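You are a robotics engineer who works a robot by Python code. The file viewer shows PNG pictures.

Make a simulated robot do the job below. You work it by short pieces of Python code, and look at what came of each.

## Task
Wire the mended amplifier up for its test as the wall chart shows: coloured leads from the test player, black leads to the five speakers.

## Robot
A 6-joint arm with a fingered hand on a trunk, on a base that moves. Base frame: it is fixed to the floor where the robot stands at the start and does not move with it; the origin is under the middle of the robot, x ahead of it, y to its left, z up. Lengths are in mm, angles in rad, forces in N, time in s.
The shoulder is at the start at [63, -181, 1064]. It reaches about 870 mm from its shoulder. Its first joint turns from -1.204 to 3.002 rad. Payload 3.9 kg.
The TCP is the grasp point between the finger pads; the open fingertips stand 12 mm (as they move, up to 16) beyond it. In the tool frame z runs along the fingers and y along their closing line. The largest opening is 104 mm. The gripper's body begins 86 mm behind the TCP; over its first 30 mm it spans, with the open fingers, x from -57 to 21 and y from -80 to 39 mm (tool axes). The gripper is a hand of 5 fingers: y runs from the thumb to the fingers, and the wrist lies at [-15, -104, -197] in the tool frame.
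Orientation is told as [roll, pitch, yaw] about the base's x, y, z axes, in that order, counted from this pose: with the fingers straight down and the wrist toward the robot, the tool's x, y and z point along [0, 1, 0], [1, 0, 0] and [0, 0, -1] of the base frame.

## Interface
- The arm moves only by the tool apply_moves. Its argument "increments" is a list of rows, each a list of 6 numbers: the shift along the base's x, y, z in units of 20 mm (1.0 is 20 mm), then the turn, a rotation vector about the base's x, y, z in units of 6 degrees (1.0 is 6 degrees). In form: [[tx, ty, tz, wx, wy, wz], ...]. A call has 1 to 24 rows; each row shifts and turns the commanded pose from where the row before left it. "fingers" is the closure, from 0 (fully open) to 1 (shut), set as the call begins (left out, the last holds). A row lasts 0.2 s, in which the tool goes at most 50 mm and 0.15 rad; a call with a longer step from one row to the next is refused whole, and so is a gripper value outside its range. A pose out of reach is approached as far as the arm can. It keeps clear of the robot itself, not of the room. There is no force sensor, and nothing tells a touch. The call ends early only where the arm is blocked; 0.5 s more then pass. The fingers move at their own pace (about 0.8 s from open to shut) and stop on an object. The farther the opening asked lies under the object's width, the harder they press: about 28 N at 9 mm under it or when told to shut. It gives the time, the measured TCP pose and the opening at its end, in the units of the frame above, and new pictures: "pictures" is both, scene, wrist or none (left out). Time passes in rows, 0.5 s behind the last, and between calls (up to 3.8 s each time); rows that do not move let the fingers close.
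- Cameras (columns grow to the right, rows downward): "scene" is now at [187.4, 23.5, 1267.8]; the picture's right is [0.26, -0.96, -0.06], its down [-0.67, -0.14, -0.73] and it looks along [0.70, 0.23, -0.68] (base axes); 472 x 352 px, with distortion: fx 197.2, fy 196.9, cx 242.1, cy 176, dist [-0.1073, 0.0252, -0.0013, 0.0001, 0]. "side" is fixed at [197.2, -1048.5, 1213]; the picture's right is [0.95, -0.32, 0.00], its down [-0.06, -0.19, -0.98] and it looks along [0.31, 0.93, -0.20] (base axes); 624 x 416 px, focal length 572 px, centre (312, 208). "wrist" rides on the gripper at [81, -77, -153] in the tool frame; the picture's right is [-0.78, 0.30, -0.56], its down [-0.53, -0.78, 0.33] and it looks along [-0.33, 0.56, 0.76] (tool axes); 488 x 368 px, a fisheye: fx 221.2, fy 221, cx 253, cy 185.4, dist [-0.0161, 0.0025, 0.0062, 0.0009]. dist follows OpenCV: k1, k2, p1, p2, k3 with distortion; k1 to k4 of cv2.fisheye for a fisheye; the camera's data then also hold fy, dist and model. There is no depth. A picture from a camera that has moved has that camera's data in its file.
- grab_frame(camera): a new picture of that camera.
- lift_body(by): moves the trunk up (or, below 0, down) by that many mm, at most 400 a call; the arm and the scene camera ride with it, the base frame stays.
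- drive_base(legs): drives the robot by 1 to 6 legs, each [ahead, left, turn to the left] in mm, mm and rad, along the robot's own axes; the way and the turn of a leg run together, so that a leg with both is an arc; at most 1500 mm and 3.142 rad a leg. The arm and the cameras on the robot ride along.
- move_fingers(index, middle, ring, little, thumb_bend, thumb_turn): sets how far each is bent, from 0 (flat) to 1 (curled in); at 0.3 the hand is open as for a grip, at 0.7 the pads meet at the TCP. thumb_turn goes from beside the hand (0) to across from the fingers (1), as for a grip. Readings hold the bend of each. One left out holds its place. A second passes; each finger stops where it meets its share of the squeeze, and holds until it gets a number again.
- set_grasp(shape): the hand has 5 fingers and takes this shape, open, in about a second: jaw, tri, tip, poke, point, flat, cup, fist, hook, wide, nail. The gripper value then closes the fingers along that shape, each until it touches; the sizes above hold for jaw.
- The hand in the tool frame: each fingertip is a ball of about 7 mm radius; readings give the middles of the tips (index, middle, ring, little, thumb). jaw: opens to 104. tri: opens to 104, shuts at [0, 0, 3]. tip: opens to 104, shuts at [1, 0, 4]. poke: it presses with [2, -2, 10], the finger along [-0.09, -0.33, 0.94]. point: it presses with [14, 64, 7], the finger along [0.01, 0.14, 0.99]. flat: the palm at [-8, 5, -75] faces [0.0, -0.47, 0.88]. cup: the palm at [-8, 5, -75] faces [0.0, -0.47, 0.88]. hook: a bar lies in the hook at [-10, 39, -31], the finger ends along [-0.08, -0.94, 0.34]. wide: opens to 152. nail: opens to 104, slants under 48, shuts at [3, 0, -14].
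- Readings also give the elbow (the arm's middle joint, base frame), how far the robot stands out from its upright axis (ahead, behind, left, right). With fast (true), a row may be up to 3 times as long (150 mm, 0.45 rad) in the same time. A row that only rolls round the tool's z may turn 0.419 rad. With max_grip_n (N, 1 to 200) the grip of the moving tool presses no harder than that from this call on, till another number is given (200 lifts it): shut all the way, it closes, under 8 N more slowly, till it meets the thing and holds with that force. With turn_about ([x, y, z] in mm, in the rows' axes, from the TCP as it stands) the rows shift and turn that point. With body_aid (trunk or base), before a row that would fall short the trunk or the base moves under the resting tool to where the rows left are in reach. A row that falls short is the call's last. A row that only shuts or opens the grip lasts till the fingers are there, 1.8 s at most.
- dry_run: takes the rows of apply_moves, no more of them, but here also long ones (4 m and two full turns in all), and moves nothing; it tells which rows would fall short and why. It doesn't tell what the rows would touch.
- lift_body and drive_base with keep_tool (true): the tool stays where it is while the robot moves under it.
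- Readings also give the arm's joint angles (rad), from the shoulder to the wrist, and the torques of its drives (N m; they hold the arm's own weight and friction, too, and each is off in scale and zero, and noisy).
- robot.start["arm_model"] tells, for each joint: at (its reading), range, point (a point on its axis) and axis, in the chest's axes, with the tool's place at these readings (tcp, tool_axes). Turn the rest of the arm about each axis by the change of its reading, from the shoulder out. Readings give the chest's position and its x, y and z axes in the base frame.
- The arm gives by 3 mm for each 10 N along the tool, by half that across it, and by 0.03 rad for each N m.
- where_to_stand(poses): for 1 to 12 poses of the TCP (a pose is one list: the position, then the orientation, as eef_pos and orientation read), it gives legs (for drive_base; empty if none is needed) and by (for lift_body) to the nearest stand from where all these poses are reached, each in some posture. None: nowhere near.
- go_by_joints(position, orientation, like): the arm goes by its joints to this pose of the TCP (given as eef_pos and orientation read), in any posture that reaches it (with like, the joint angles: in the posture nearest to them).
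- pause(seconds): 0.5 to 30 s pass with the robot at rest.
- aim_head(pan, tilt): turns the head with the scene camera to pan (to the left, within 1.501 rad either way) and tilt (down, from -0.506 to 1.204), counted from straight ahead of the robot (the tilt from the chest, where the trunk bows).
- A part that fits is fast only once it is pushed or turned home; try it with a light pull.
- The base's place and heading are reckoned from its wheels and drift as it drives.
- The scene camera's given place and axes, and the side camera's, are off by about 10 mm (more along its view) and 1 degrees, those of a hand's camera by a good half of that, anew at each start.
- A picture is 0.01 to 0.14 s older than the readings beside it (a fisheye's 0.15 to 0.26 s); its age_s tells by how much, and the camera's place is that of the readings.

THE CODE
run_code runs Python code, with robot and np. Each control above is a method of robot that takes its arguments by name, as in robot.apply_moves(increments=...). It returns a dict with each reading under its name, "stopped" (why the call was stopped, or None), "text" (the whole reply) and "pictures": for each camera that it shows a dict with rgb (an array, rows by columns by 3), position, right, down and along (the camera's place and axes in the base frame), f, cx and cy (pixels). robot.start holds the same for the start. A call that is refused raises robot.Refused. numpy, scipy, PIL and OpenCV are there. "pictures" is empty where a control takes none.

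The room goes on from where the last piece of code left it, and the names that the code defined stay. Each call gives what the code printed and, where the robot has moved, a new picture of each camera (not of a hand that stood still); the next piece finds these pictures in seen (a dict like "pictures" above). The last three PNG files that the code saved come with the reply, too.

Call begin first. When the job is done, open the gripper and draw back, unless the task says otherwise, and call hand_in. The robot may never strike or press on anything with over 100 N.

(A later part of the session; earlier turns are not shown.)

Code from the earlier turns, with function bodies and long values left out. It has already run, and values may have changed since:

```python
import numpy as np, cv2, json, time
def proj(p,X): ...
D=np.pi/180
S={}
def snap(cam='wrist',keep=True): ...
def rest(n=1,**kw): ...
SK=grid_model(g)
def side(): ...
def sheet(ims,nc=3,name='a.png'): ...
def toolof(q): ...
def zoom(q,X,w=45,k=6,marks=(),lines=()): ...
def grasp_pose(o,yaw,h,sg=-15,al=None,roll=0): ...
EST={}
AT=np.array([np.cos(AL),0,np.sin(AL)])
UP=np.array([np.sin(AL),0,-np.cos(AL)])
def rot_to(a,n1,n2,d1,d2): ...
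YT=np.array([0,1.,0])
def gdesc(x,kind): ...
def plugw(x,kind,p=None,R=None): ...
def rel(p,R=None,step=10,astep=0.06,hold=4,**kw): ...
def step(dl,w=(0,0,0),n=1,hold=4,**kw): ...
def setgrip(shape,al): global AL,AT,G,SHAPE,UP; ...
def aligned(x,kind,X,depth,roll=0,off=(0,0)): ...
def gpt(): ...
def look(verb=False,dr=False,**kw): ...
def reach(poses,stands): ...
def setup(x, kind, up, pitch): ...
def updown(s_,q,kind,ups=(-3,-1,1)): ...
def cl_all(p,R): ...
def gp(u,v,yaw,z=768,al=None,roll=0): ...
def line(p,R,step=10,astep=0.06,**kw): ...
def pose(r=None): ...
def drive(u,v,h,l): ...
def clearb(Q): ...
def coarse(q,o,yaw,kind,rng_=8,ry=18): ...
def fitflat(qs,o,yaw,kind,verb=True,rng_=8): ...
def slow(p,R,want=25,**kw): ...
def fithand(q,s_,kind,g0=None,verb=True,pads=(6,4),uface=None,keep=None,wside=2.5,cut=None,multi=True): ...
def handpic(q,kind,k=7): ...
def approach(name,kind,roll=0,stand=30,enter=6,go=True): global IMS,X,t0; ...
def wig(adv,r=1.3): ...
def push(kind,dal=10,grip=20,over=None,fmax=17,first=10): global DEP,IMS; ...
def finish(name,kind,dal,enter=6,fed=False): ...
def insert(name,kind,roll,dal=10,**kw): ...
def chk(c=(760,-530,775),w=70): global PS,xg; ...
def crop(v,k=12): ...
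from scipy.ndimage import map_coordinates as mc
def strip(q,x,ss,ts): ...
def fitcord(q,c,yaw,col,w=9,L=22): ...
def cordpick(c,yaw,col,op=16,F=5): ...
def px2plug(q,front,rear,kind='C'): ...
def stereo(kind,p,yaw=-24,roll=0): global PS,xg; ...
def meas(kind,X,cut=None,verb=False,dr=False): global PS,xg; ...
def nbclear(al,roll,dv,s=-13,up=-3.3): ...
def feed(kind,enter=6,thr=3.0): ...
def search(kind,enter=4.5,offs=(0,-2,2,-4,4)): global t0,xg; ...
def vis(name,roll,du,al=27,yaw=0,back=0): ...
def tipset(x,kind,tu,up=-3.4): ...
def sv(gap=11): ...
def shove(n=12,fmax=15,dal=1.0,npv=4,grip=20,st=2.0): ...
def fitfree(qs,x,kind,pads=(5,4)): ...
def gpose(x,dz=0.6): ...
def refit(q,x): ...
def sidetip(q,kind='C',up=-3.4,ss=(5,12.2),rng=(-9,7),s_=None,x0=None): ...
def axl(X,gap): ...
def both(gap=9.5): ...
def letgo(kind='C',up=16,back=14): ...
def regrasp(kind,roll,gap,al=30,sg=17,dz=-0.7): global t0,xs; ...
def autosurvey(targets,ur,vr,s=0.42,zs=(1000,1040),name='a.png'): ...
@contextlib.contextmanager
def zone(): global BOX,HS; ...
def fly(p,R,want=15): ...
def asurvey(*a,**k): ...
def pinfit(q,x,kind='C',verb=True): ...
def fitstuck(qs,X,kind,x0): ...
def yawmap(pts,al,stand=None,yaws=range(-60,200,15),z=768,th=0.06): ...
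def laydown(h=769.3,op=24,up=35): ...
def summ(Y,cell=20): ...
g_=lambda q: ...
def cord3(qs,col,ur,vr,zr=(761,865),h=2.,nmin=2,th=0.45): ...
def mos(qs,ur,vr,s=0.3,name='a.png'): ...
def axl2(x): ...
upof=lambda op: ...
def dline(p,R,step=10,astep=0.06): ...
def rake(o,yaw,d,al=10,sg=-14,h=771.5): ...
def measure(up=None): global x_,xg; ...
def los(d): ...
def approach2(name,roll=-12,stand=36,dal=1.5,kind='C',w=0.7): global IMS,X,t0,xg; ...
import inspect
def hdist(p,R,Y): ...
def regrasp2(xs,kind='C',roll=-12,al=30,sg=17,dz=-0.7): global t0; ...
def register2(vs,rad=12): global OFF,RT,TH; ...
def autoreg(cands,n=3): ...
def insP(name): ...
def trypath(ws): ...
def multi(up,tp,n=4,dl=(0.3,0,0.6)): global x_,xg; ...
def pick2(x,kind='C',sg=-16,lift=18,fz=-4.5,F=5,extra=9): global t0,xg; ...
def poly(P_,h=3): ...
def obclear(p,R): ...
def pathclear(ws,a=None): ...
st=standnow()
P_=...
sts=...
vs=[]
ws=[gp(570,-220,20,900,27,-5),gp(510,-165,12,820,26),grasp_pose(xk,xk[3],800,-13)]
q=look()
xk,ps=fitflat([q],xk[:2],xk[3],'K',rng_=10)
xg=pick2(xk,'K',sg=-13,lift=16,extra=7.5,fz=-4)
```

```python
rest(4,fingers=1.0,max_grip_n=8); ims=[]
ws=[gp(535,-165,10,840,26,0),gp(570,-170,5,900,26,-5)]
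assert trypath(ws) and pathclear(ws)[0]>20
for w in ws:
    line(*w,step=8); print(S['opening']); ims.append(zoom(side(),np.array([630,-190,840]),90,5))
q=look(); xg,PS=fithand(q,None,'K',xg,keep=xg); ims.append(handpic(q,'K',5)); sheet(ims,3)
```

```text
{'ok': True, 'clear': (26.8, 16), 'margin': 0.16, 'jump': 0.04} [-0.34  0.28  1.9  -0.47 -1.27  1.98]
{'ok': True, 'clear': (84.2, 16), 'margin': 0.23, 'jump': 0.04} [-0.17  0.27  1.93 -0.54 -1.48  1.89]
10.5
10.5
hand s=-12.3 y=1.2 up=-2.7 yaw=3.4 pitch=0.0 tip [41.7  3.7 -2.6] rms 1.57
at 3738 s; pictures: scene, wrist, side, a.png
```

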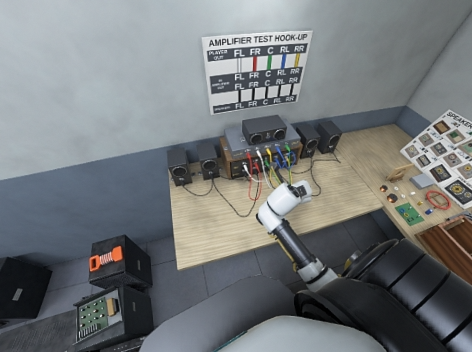

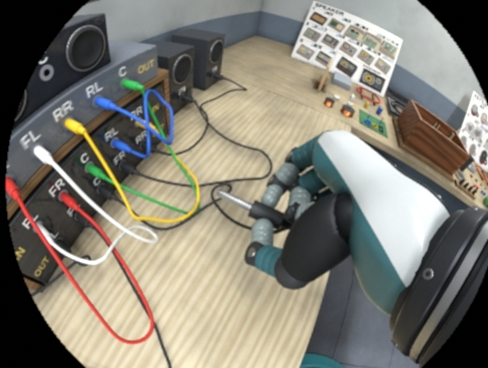

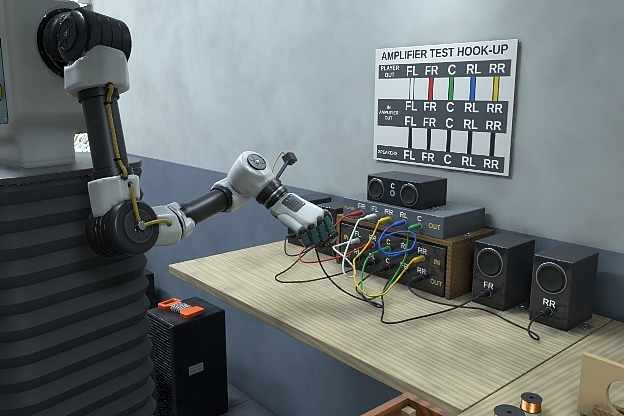

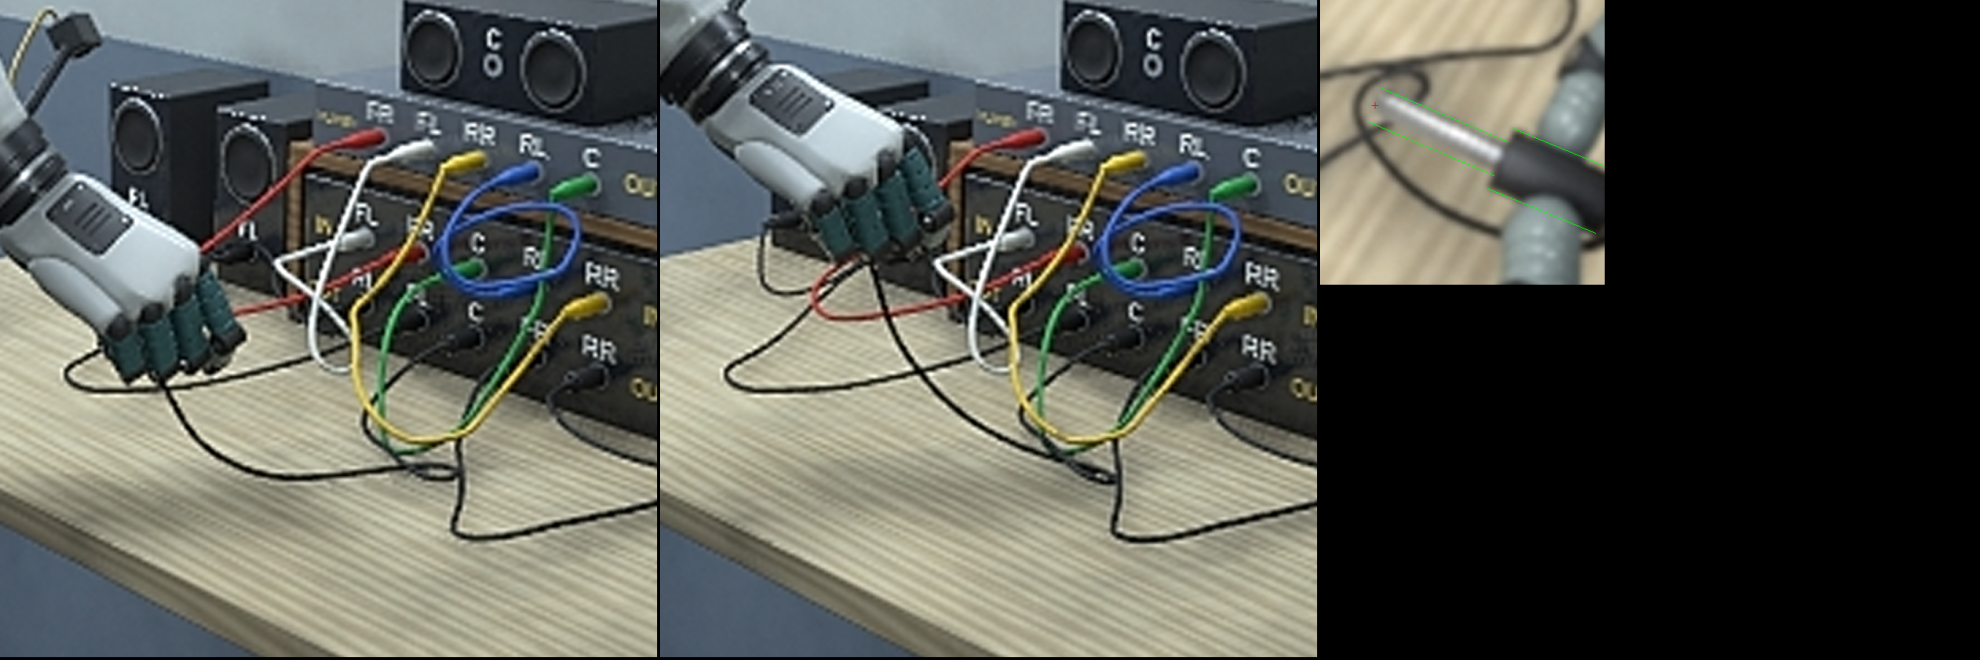

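```python
ims=[]
ws=[gp(595,-168,0,945,26,-5),gp(630,-165,-8,978,26,-5),gp(670,-160,-10,980,26,-5)]
assert trypath(ws) and pathclear(ws)[0]>20
for w in ws:
    line(*w,step=6); print(S['opening']); ims.append(zoom(side(),np.array([670,-190,870]),80,4))
q=look(); xg,PS=fithand(q,None,'K',xg,keep=xg); sheet(ims,3)
```

```text
{'ok': True, 'clear': (141.0, 16), 'margin': 0.27, 'jump': 0.04} [-0.02  0.26  1.93 -0.55 -1.65  1.84]
{'ok': True, 'clear': (157.6, 16), 'margin': 0.23, 'jump': 0.05} [ 0.19  0.22  1.8  -0.63 -1.78  1.83]
{'ok': True, 'clear': (118.0, 16), 'margin': 0.23, 'jump': 0.05} [ 0.33  0.19  1.62 -0.66 -1.75  1.85]
10.2
10.2
10.2
hand s=-12.5 y=1.3 up=-2.7 yaw=5.9 pitch=0.0 tip [41.8  5.6 -2.6] rms 1.74
at 3746 s; pictures: scene, wrist, side, a.png
```

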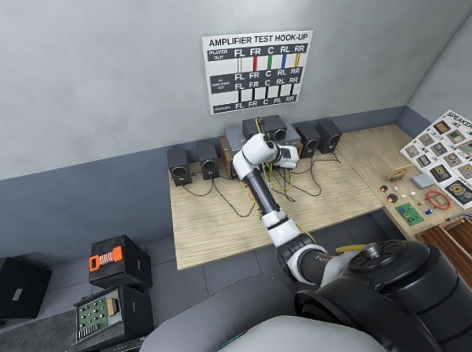

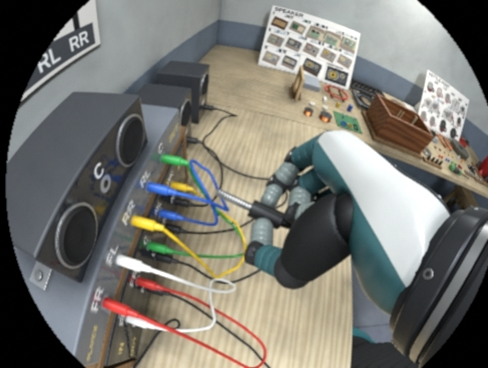

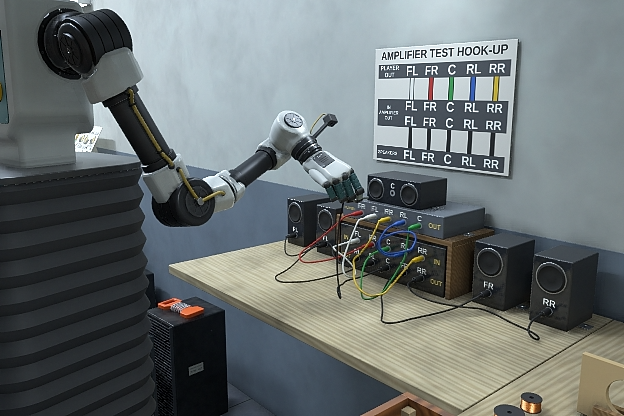

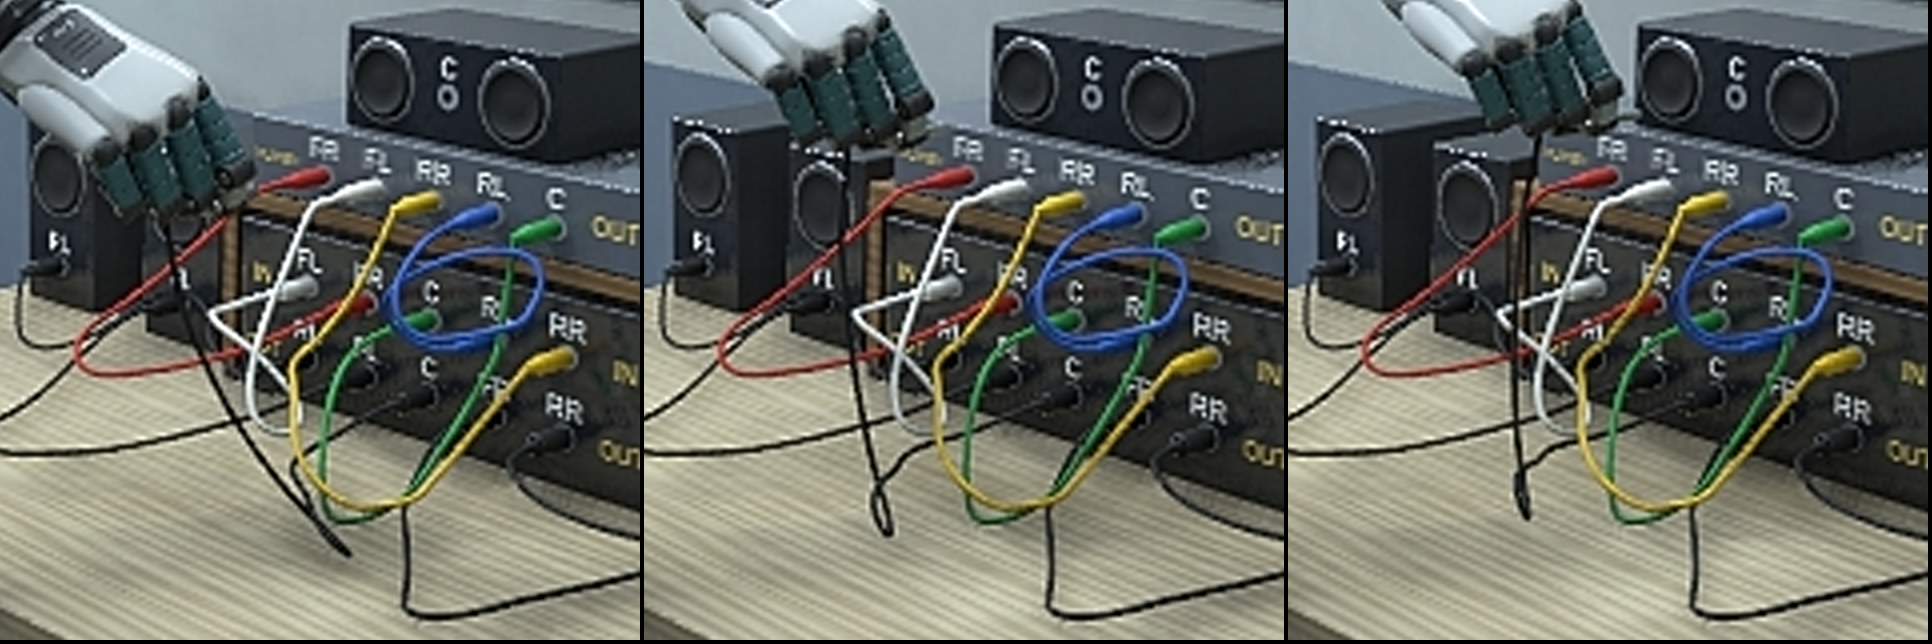

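```python
w=gp(660,-160,-24,985,28,-6); assert trypath([w]); line(*w); rest(3); q=look(); s_=side(); print(len(q['det']),(EST['p']-pose()[0]).round(1),S['opening'],S['fingertips'][0],S['fingertips'][4])
x0,_=fithand(q,None,'K',xg,keep=xg); x1,PS=fithand(q,s_,'K',x0,pads=(5,4),multi=False)
t_,a_=plugw(x1,'K')
sheet([PS[0].pic(4),PS[1].pic(10),zoom(s_,t_-a_*28,22,12,[t_]),zoom(s_,t_-a_*28,22,12)],2); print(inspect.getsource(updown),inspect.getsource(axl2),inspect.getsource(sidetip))
```

```text
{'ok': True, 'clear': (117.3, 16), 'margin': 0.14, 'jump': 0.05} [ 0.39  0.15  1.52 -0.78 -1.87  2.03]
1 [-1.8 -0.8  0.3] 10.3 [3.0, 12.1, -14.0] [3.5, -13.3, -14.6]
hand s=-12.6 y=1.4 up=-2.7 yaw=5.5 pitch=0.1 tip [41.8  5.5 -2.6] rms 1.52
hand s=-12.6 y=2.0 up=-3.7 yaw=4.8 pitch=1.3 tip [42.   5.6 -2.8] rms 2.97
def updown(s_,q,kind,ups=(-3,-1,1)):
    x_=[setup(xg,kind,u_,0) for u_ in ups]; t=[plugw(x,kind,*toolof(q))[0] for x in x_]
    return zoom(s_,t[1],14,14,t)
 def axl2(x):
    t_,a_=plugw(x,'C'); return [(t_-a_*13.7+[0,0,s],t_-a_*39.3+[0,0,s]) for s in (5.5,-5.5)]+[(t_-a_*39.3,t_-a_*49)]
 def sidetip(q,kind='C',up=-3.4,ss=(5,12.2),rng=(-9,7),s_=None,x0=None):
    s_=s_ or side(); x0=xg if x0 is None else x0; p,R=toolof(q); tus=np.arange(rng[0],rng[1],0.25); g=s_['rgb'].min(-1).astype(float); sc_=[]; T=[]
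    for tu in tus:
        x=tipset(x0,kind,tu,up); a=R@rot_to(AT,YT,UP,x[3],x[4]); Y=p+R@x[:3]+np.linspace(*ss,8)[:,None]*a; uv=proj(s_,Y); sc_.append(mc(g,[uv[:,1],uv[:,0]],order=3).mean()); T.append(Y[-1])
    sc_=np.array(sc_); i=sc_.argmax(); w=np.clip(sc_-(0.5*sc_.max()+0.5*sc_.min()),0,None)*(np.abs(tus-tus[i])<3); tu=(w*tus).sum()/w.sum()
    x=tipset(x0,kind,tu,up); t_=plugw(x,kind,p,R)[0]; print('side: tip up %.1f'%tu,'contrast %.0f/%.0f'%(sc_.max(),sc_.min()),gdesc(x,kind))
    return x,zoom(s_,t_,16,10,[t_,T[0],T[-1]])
at 3749 s; pictures: scene, wrist, side, a.png
```

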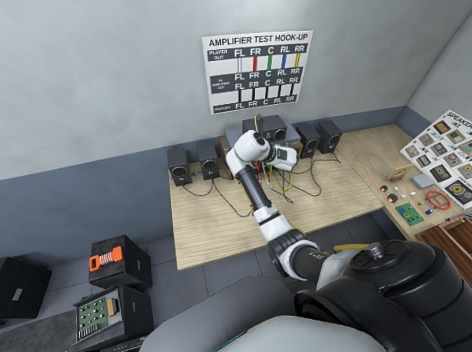

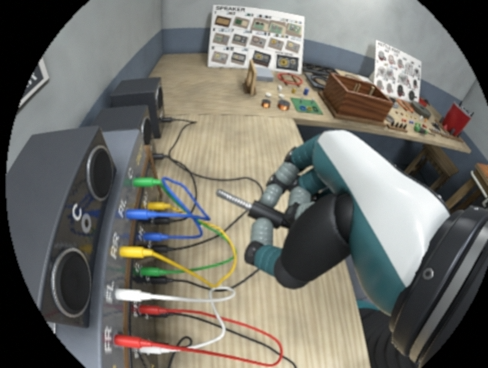

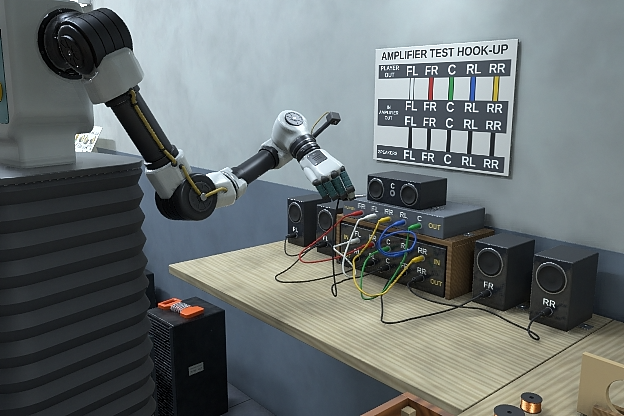

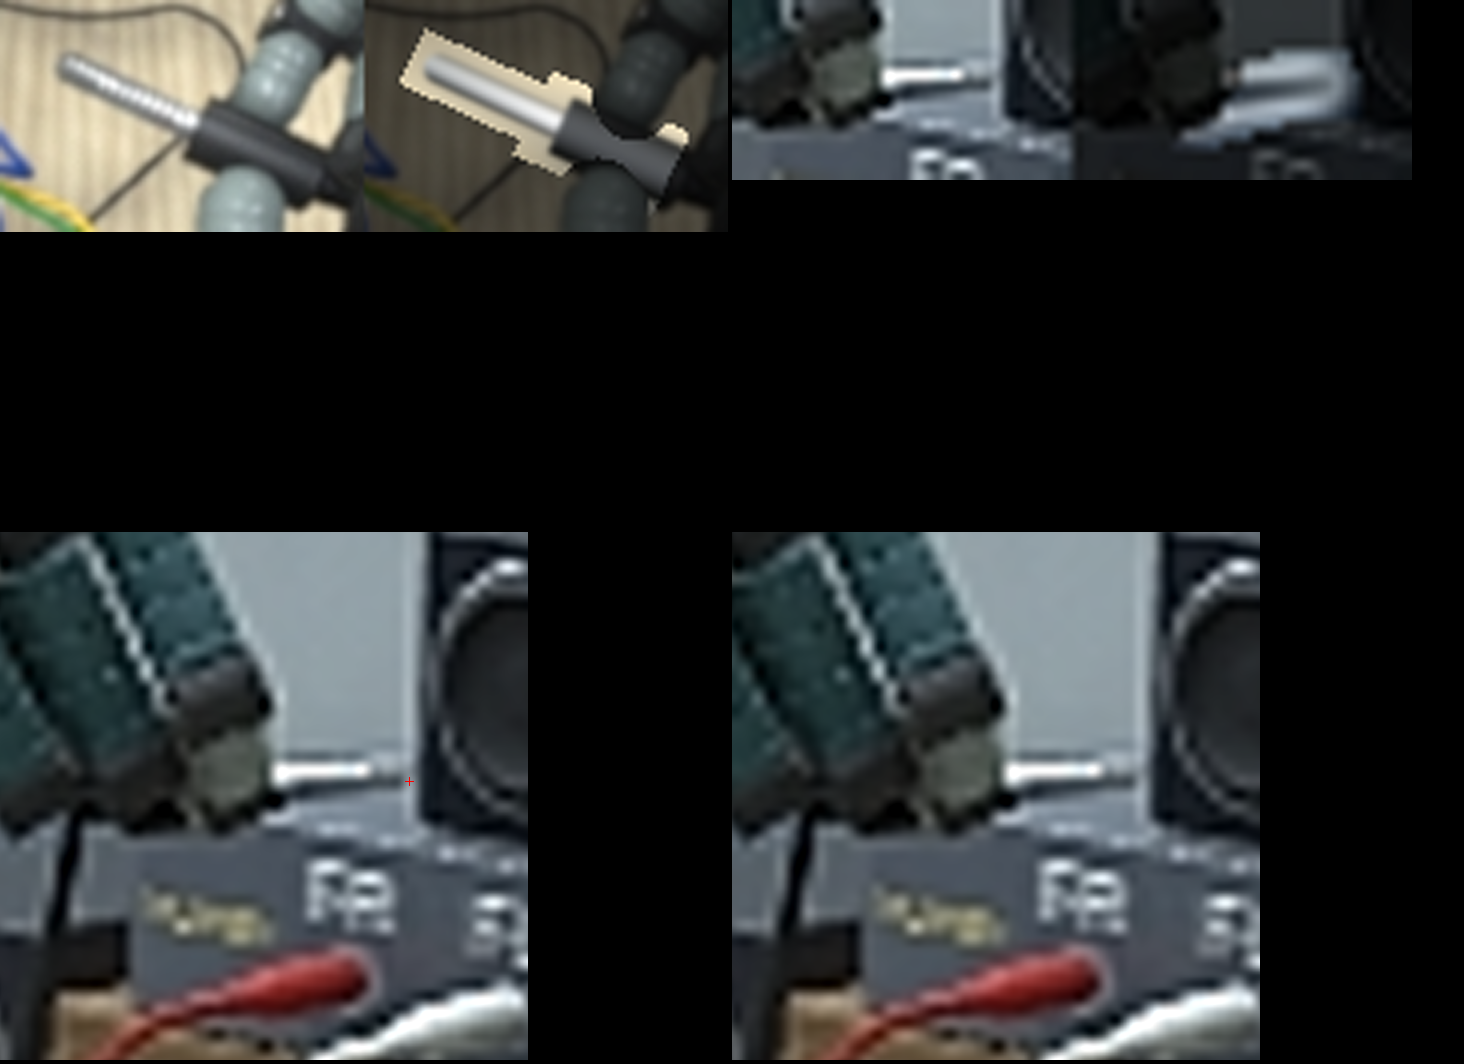

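```python
def kprofile(x,q,s_,ss=(10,14,18,22,26)):
    p,R=toolof(q); a=R@rot_to(AT,YT,UP,x[3],x[4]); o=p+R@x[:3]; zs=np.arange(-8,8.01,0.25); g=s_['rgb'].astype(float).mean(-1); out=[]
    for s in ss:
        pr=np.mean([mc(g,proj(s_,o+a*(s+ds)+zs[:,None]*np.array([0,0,1.]))[:,::-1].T,order=3) for ds in (-2,-1,0,1,2)],0); out.append(pr)
    return zs,np.array(out)
step([-6,0,9],n=2); ims=[]; PRF=[]
for k in range(4):
    rest(2); q=look(); s_=side(); x0,_=fithand(q,None,'K',xg,keep=xg,verb=False); x2=setup(x0,'K',-1.5,0.5); t_,a_=plugw(x2,'K')
    zs,pr=kprofile(x2,q,s_); PRF.append(pr)
    ims.append(zoom(s_,t_-a_*24,18,12,[t_],[(t_+[0,0,s],t_-a_*29.6+[0,0,s]) for s in (4.5,-4.5)])); print(gdesc(x2,'K'),len(q['det']),(EST['p']-pose()[0]).round(1))
    if k<3: step([0.2,0,0.55],hold=2)
sheet(ims,4); M_=np.mean(PRF,0)
for r_ in M_: print(np.round(r_[::4]).astype(int))
print(zs[::4])
```

```text
s=-12.3 y=0.9 up=-1.5 yaw=6.7 pitch=0.5 tip [41.5  5.8 -1.1] 1 [ 0.2 -0.3 -2. ]
s=-12.3 y=0.9 up=-1.5 yaw=6.7 pitch=0.5 tip [41.5  5.8 -1.1] 1 [-1.5 -2.  -0.8]
s=-12.3 y=0.9 up=-1.5 yaw=6.7 pitch=0.5 tip [41.5  5.8 -1.1] 1 [-1.5 -1.9 -0.8]
s=-12.4 y=0.9 up=-1.5 yaw=6.8 pitch=0.5 tip [41.6  5.8 -1.1] 1 [-1.6 -0.8 -2.1]
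[145 142 142 151 159 149 114  73  58  97 185 250 229 158 122 137 159]
[143 142 143 150 156 150 122  79  56  95 187 250 228 170 140 144 156]
[144 145 146 148 152 151 128  81  60 114 208 255 223 168 143 145 154]
[143 143 143 146 152 152 130  87  64 100 170 216 210 173 146 144 153]
[143 143 142 145 151 151 130  95  71  84 128 174 190 173 151 147 153]
[-8. -7. -6. -5. -4. -3. -2. -1.  0.  1.  2.  3.  4.  5.  6.  7.  8.]
at 3755 s; pictures: scene, wrist, side, a.png
```

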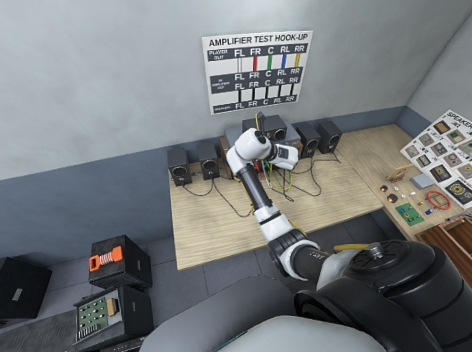

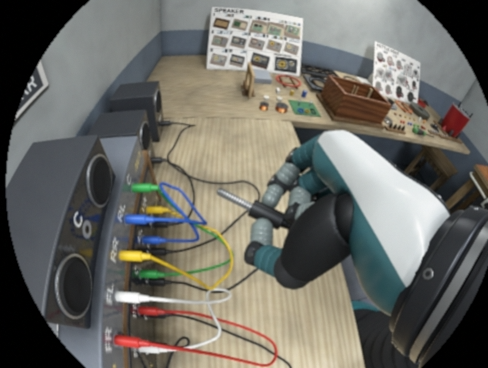

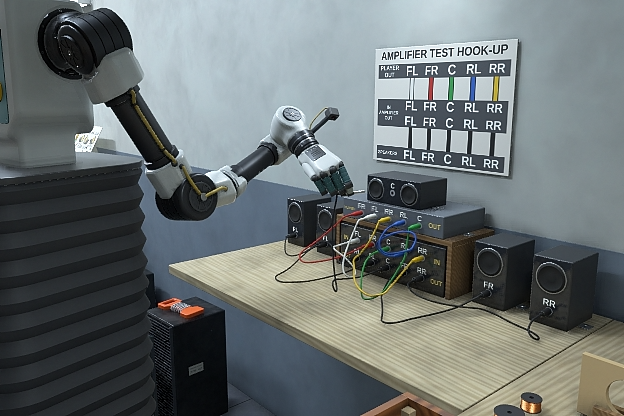

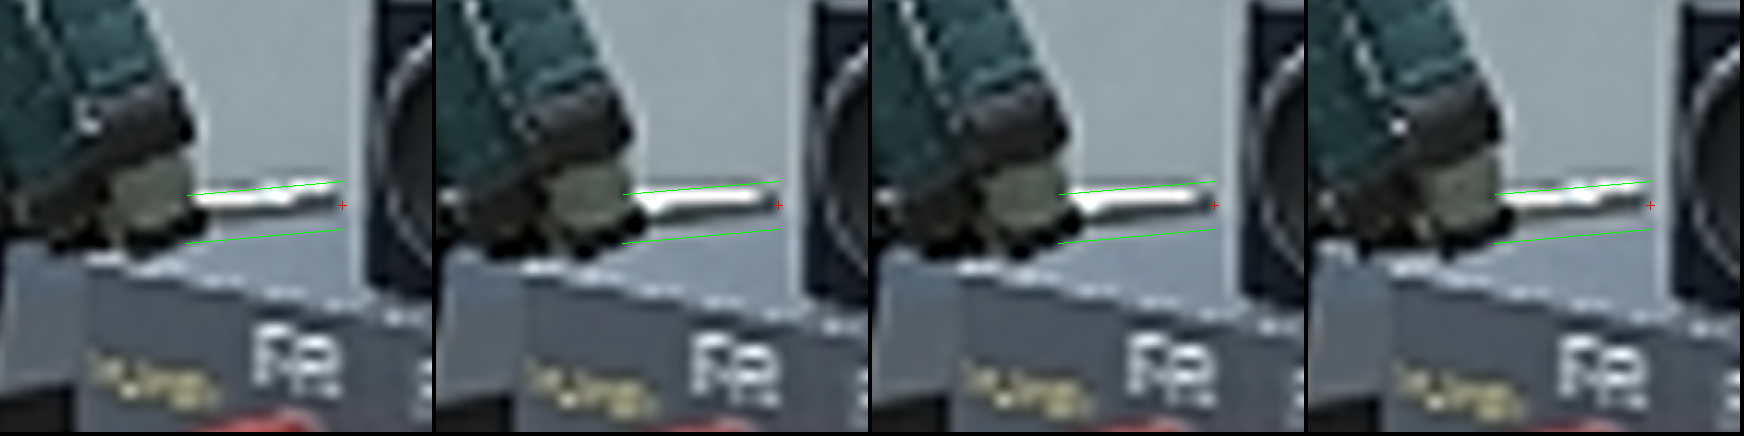

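```python
xg=setup(x0,'K',-0.3,1.2); print(gdesc(xg,'K')); X=SK['sC']
ws=[aligned(xg,'K',X,d,-5*D) for d in (-45,-30,-4,29)]
print(pathclear(ws),[cl_all(*w)[[0,15,16]] for w in ws]); assert trypath(ws[:3])
line(*ws[0],step=6); approach('sC','K',roll=-5,stand=34,go=False)
s_=side(); t_,a_=plugw(xg,'K'); sheet([zoom(s_,X-[20,0,0],20,14,[X,t_]),zoom(s_,X-[20,0,0],20,14),zoom(s_,np.array([700,-180,870]),70,4)],3,'b.png')
```

```text
s=-12.3 y=0.3 up=-0.3 yaw=6.4 pitch=1.2 tip [41.6  4.9  0.6]
(51.7, 16) [array([123.,  78.,  80.]), array([115.,  63.,  66.]), array([104.,  37.,  41.]), array([98.,  4.,  8.])]
{'ok': True, 'clear': (78.0, 15), 'margin': 0.15, 'jump': 0.05} [ 0.37  0.24  1.55 -0.52 -1.55  1.66]
{'ok': True, 'clear': (63.0, 15), 'margin': 0.42, 'jump': 0.03} [ 0.42  0.24  1.48 -0.53 -1.52  1.66]
{'ok': True, 'clear': (37.0, 15), 'margin': 0.43, 'jump': 0.04} [ 0.5   0.23  1.36 -0.54 -1.47  1.67]
hand s=-12.4 y=0.1 up=-0.3 yaw=4.4 pitch=1.2 tip [41.8  3.3  0.5] rms 1.98
[-34.62   1.71  -0.75] [ 1.    0.04 -0.  ] 1 True
[-27.99   4.8   -0.6 ] [ 1.    0.1  -0.01] 0 False
[-10.41  -0.43  -0.01] [ 1.    0.08 -0.01] 0 [0. 0. 0.]
[-3.76 -3.6   0.31] [ 1.  0. -0.] 0 [0. 0. 0.]
at 3765 s; pictures: scene, wrist, side, a.png, b.png
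```

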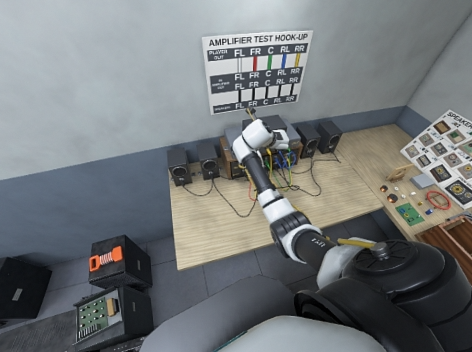

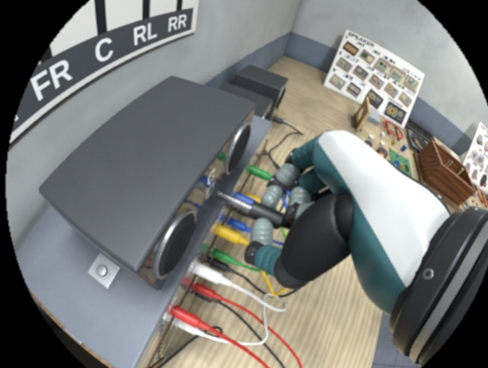

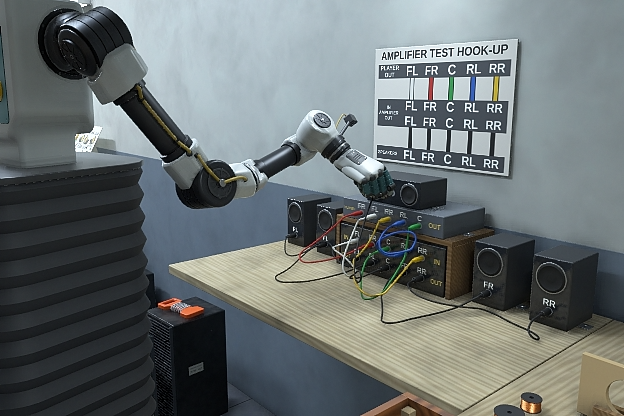

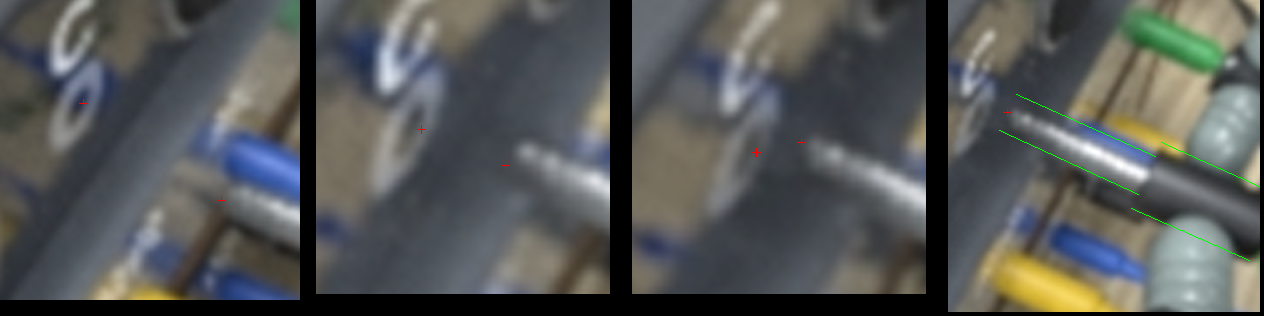

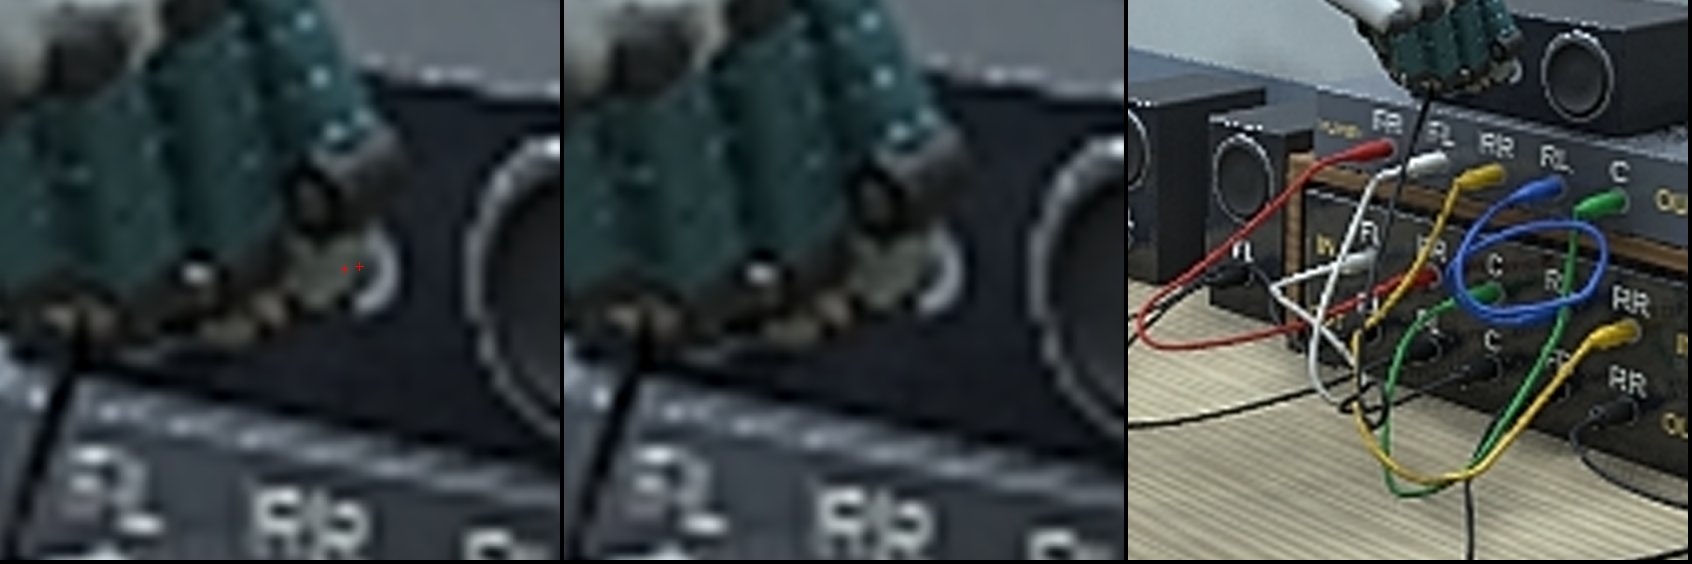

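```python
xg=setup(x0,'K',-0.3,1.2); q=look(dr=True); t_,a_=plugw(xg,'K'); print(t_-X,a_,S['opening'],(EST['p']-pose()[0]).round(1))
cen=proj(q,X-[6,0,0])[0]; print(cen,proj(q,X),proj(q,t_))
sheet([zoom(q,X-[6,0,0],24,14),zoom(q,X-[6,0,0],24,14,[X,t_],[(t_,t_-a_*29.6)]),handpic(q,'K',8)],3)
```

```text
[-3.95 -1.64  0.28] [ 1.   -0.03 -0.  ] 8.7 [-0.7 -0.1 -0.6]
[218.53 192.6 ] [[211.71 189.41]] [[217.16 189.79]]
at 3765 s; pictures: a.png
```

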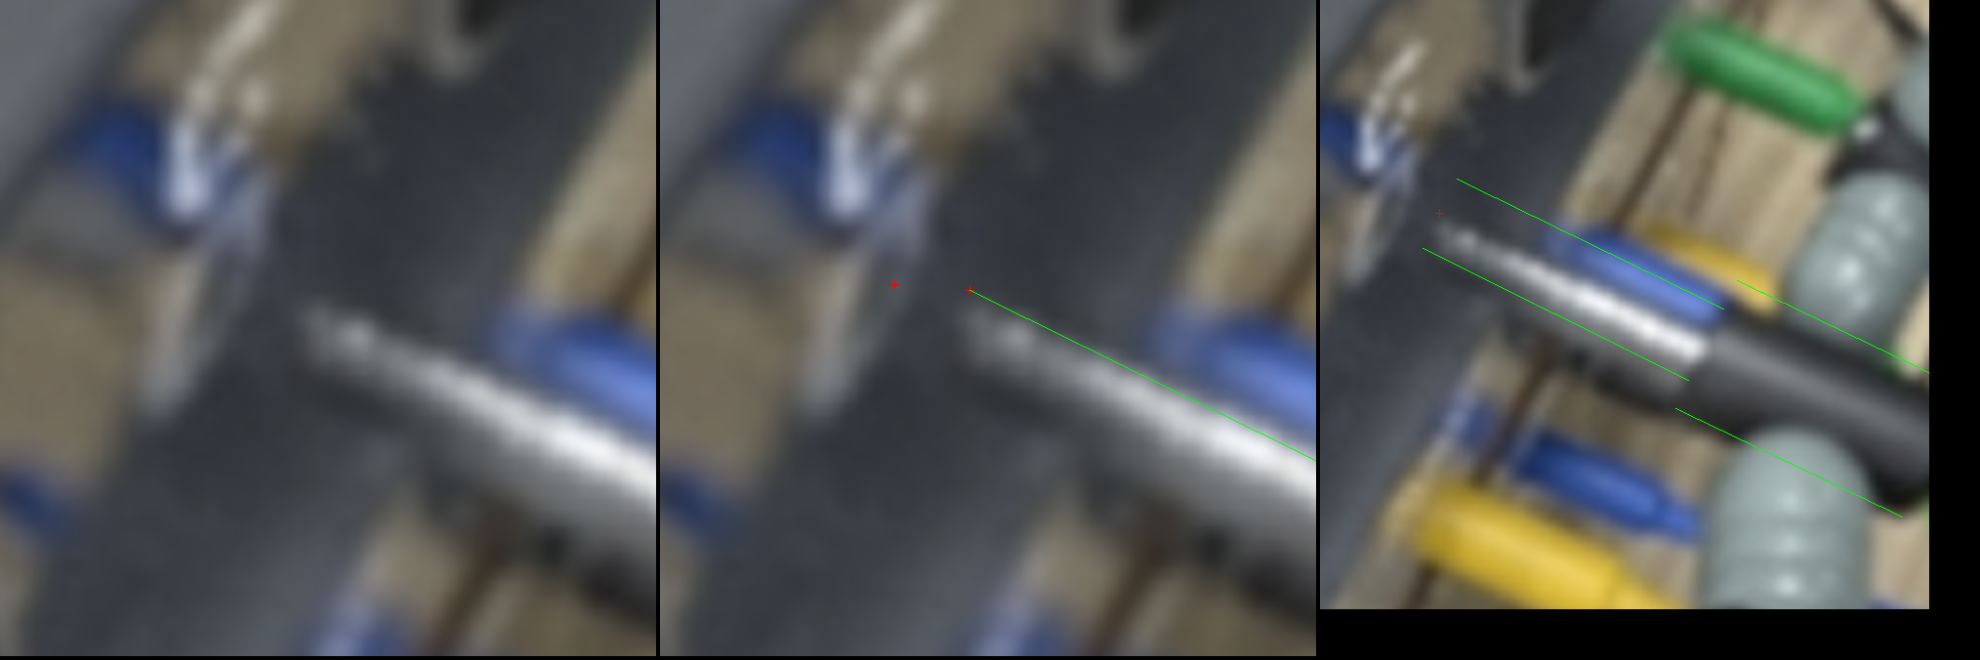

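```python
s_=side(); print(S['fingertips'][0],S['fingertips'][4])
sheet([zoom(s_,np.array([690,-170,830]),42,11),zoom(q,np.array([690,-165,810]),66,7)],2)
```

```text
[3.5, 11.7, -13.0] [2.8, -13.0, -14.6]
at 3765 s; pictures: a.png
```

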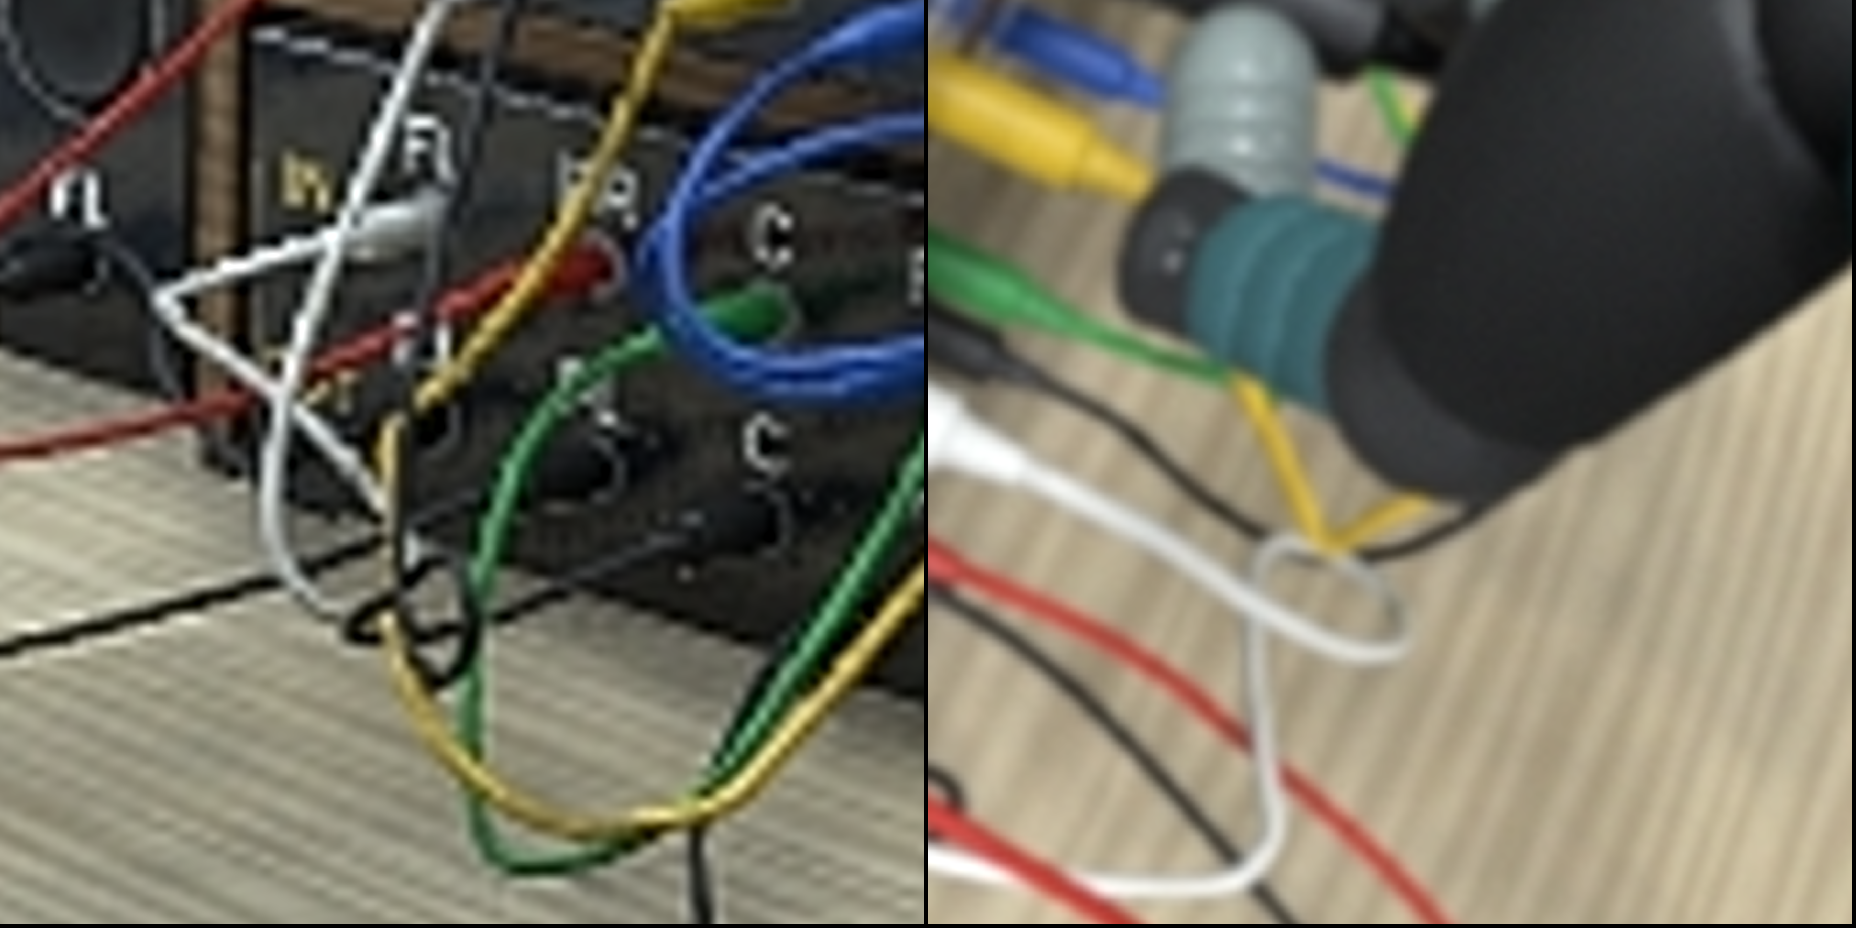

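```python
step([-30,0,0],n=4); w=gp(660,-160,-22,992,28,-6); assert trypath([w]); line(*w,step=6); ims=[]; PRF=[]
for k in range(3):
    rest(2); q=look(); s_=side(); x0,PS=fithand(q,None,'K',setup(xg,'K',-2.8,1.0),keep=setup(xg,'K',-2.8,1.0),verb=False); x2=setup(x0,'K',-2.8,1.0); t_,a_=plugw(x2,'K')
    zs,pr=kprofile(x2,q,s_); PRF.append(pr)
    ims.append(zoom(s_,t_-a_*24,18,12,[t_],[(t_+[0,0,s],t_-a_*29.6+[0,0,s]) for s in (4.5,-4.5)])); print(gdesc(x2,'K'),len(q['det']),(EST['p']-pose()[0]).round(1),S['opening'])
    if k<2: step([0.2,0,0.7],hold=2)
xg=x2; sheet(ims+[handpic(q,'K',7)],4); M_=np.mean(PRF,0)
for r_ in M_: print(np.round(r_[::4]).astype(int))
```

```text
{'ok': True, 'clear': (76.3, 16), 'margin': 0.14, 'jump': 0.05} [ 0.38  0.15  1.56 -0.78 -1.86  1.99]
s=-12.0 y=0.8 up=-2.8 yaw=3.3 pitch=1.0 tip [41.6  3.2 -2.1] 1 [-1.5 -1.3  0.4] 9.6
s=-12.1 y=0.6 up=-2.8 yaw=3.3 pitch=1.0 tip [41.6  3.  -2.1] 1 [-0.9 -0.5 -1.1] 9.5
s=-12.0 y=0.6 up=-2.8 yaw=3.2 pitch=1.0 tip [41.6  3.  -2.1] 1 [-0.9 -0.5 -1.1] 9.5
[143 143 142 143 147 154 147 112  63  55 117 204 246 228 180 145 140]
[143 144 143 142 145 152 146 115  72  52  84 156 218 225 180 140 137]
[142 143 142 142 146 151 145 115  78  63  95 168 224 218 169 136 140]
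[141 142 142 143 147 151 145 122  87  64  86 153 207 199 157 136 146]
[151 152 152 152 153 156 154 137 102  76  88 130 165 168 157 156 162]
at 3773 s; pictures: scene, wrist, side, a.png
```

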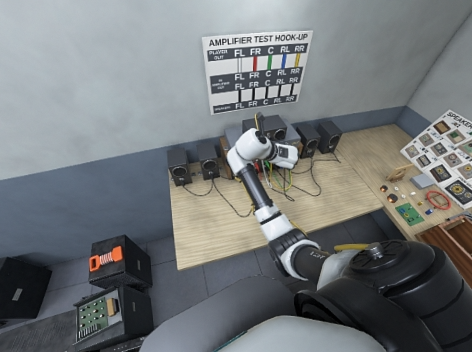

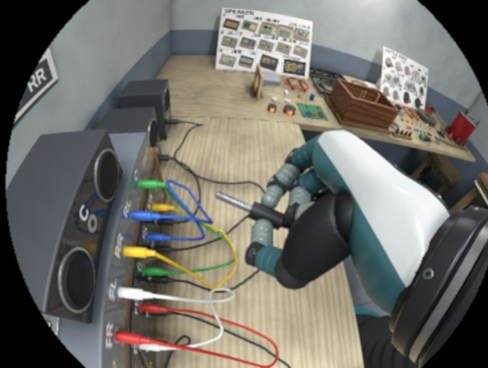

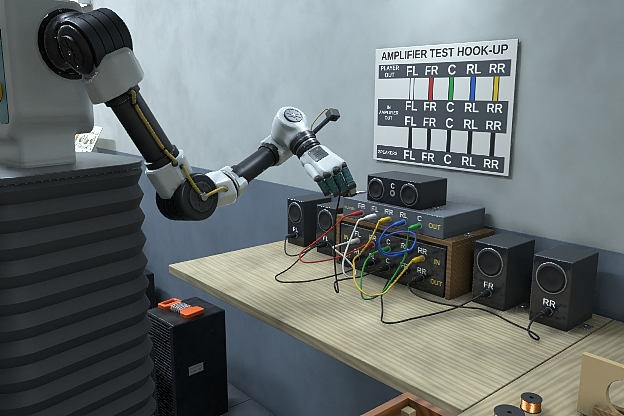

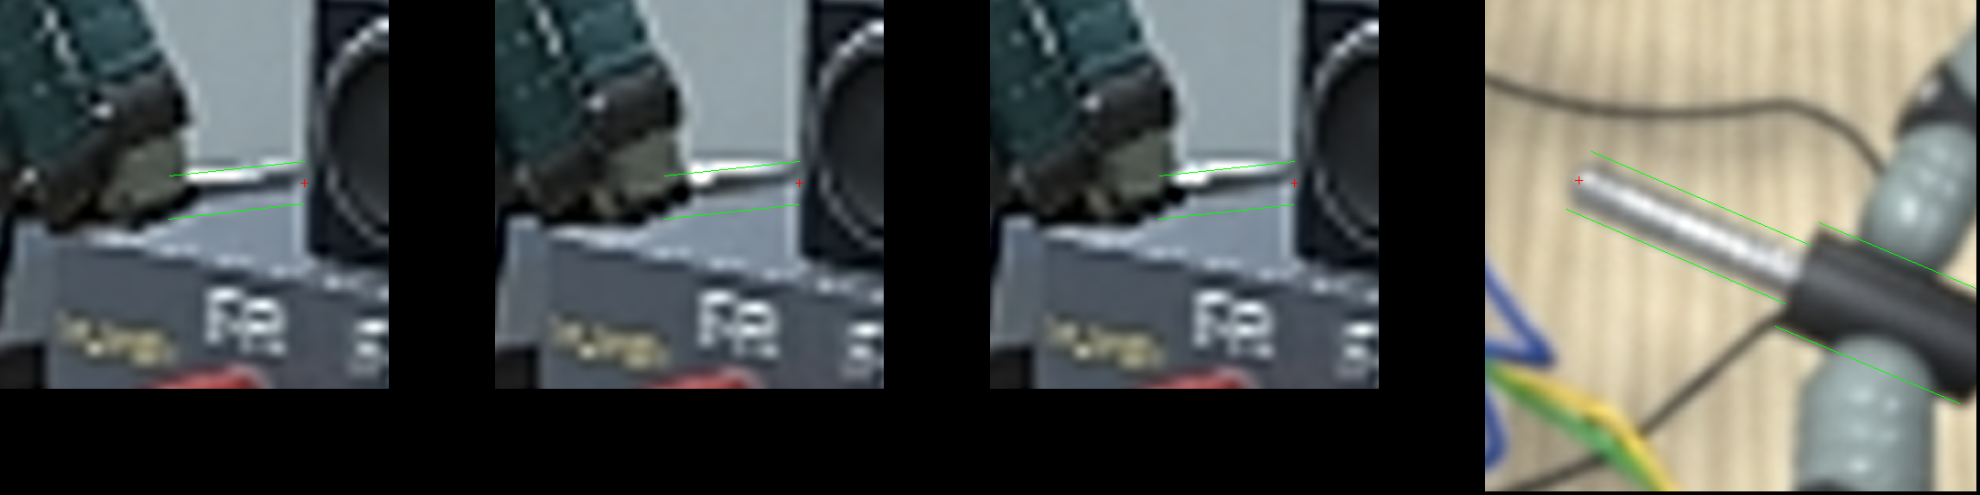

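```python
xg=setup(x0,'K',-0.7,1.8); print(gdesc(xg,'K'))
line(*aligned(xg,'K',X,-50,-5*D),step=6); rest(3); q=look(); print(len(q['det']),plugw(xg,'K')[0]-X)
rel(*aligned(xg,'K',X,-38,-5*D)); rest(2); q=look(); e=plugw(xg,'K')[0]-X; print(len(q['det']),e); ims=[]
def close(q,w=24,k=12):
    t_,a_=plugw(xg,'K'); c=(X+t_)/2 if np.linalg.norm(X-t_)<25 else X
    return zoom(q,c,w,k,[X,t_],[(t_+[0,s,0],t_-a_*29.6+[0,s,0]) for s in (4.6,-4.6)])
ims.append(close(q))
for dep in (-16,-6):
    step([dep-e[0],-e[1],-e[2]],n=4); q=look(dr=True); e=plugw(xg,'K')[0]-X; print(len(q['det']),e,S['opening']); ims.append(close(q))
sheet(ims+[handpic(q,'K',8)],4)
```

```text
s=-12.0 y=-0.4 up=-0.7 yaw=2.8 pitch=1.8 tip [41.6  1.6  0.6]
1 [-51.6    0.1    0.44]
1 [-38.1   -0.04   0.45]
0 [-16.   0.   0.] 9.7
0 [-6.  0.  0.] 9.7
at 3781 s; pictures: scene, wrist, side, a.png
```

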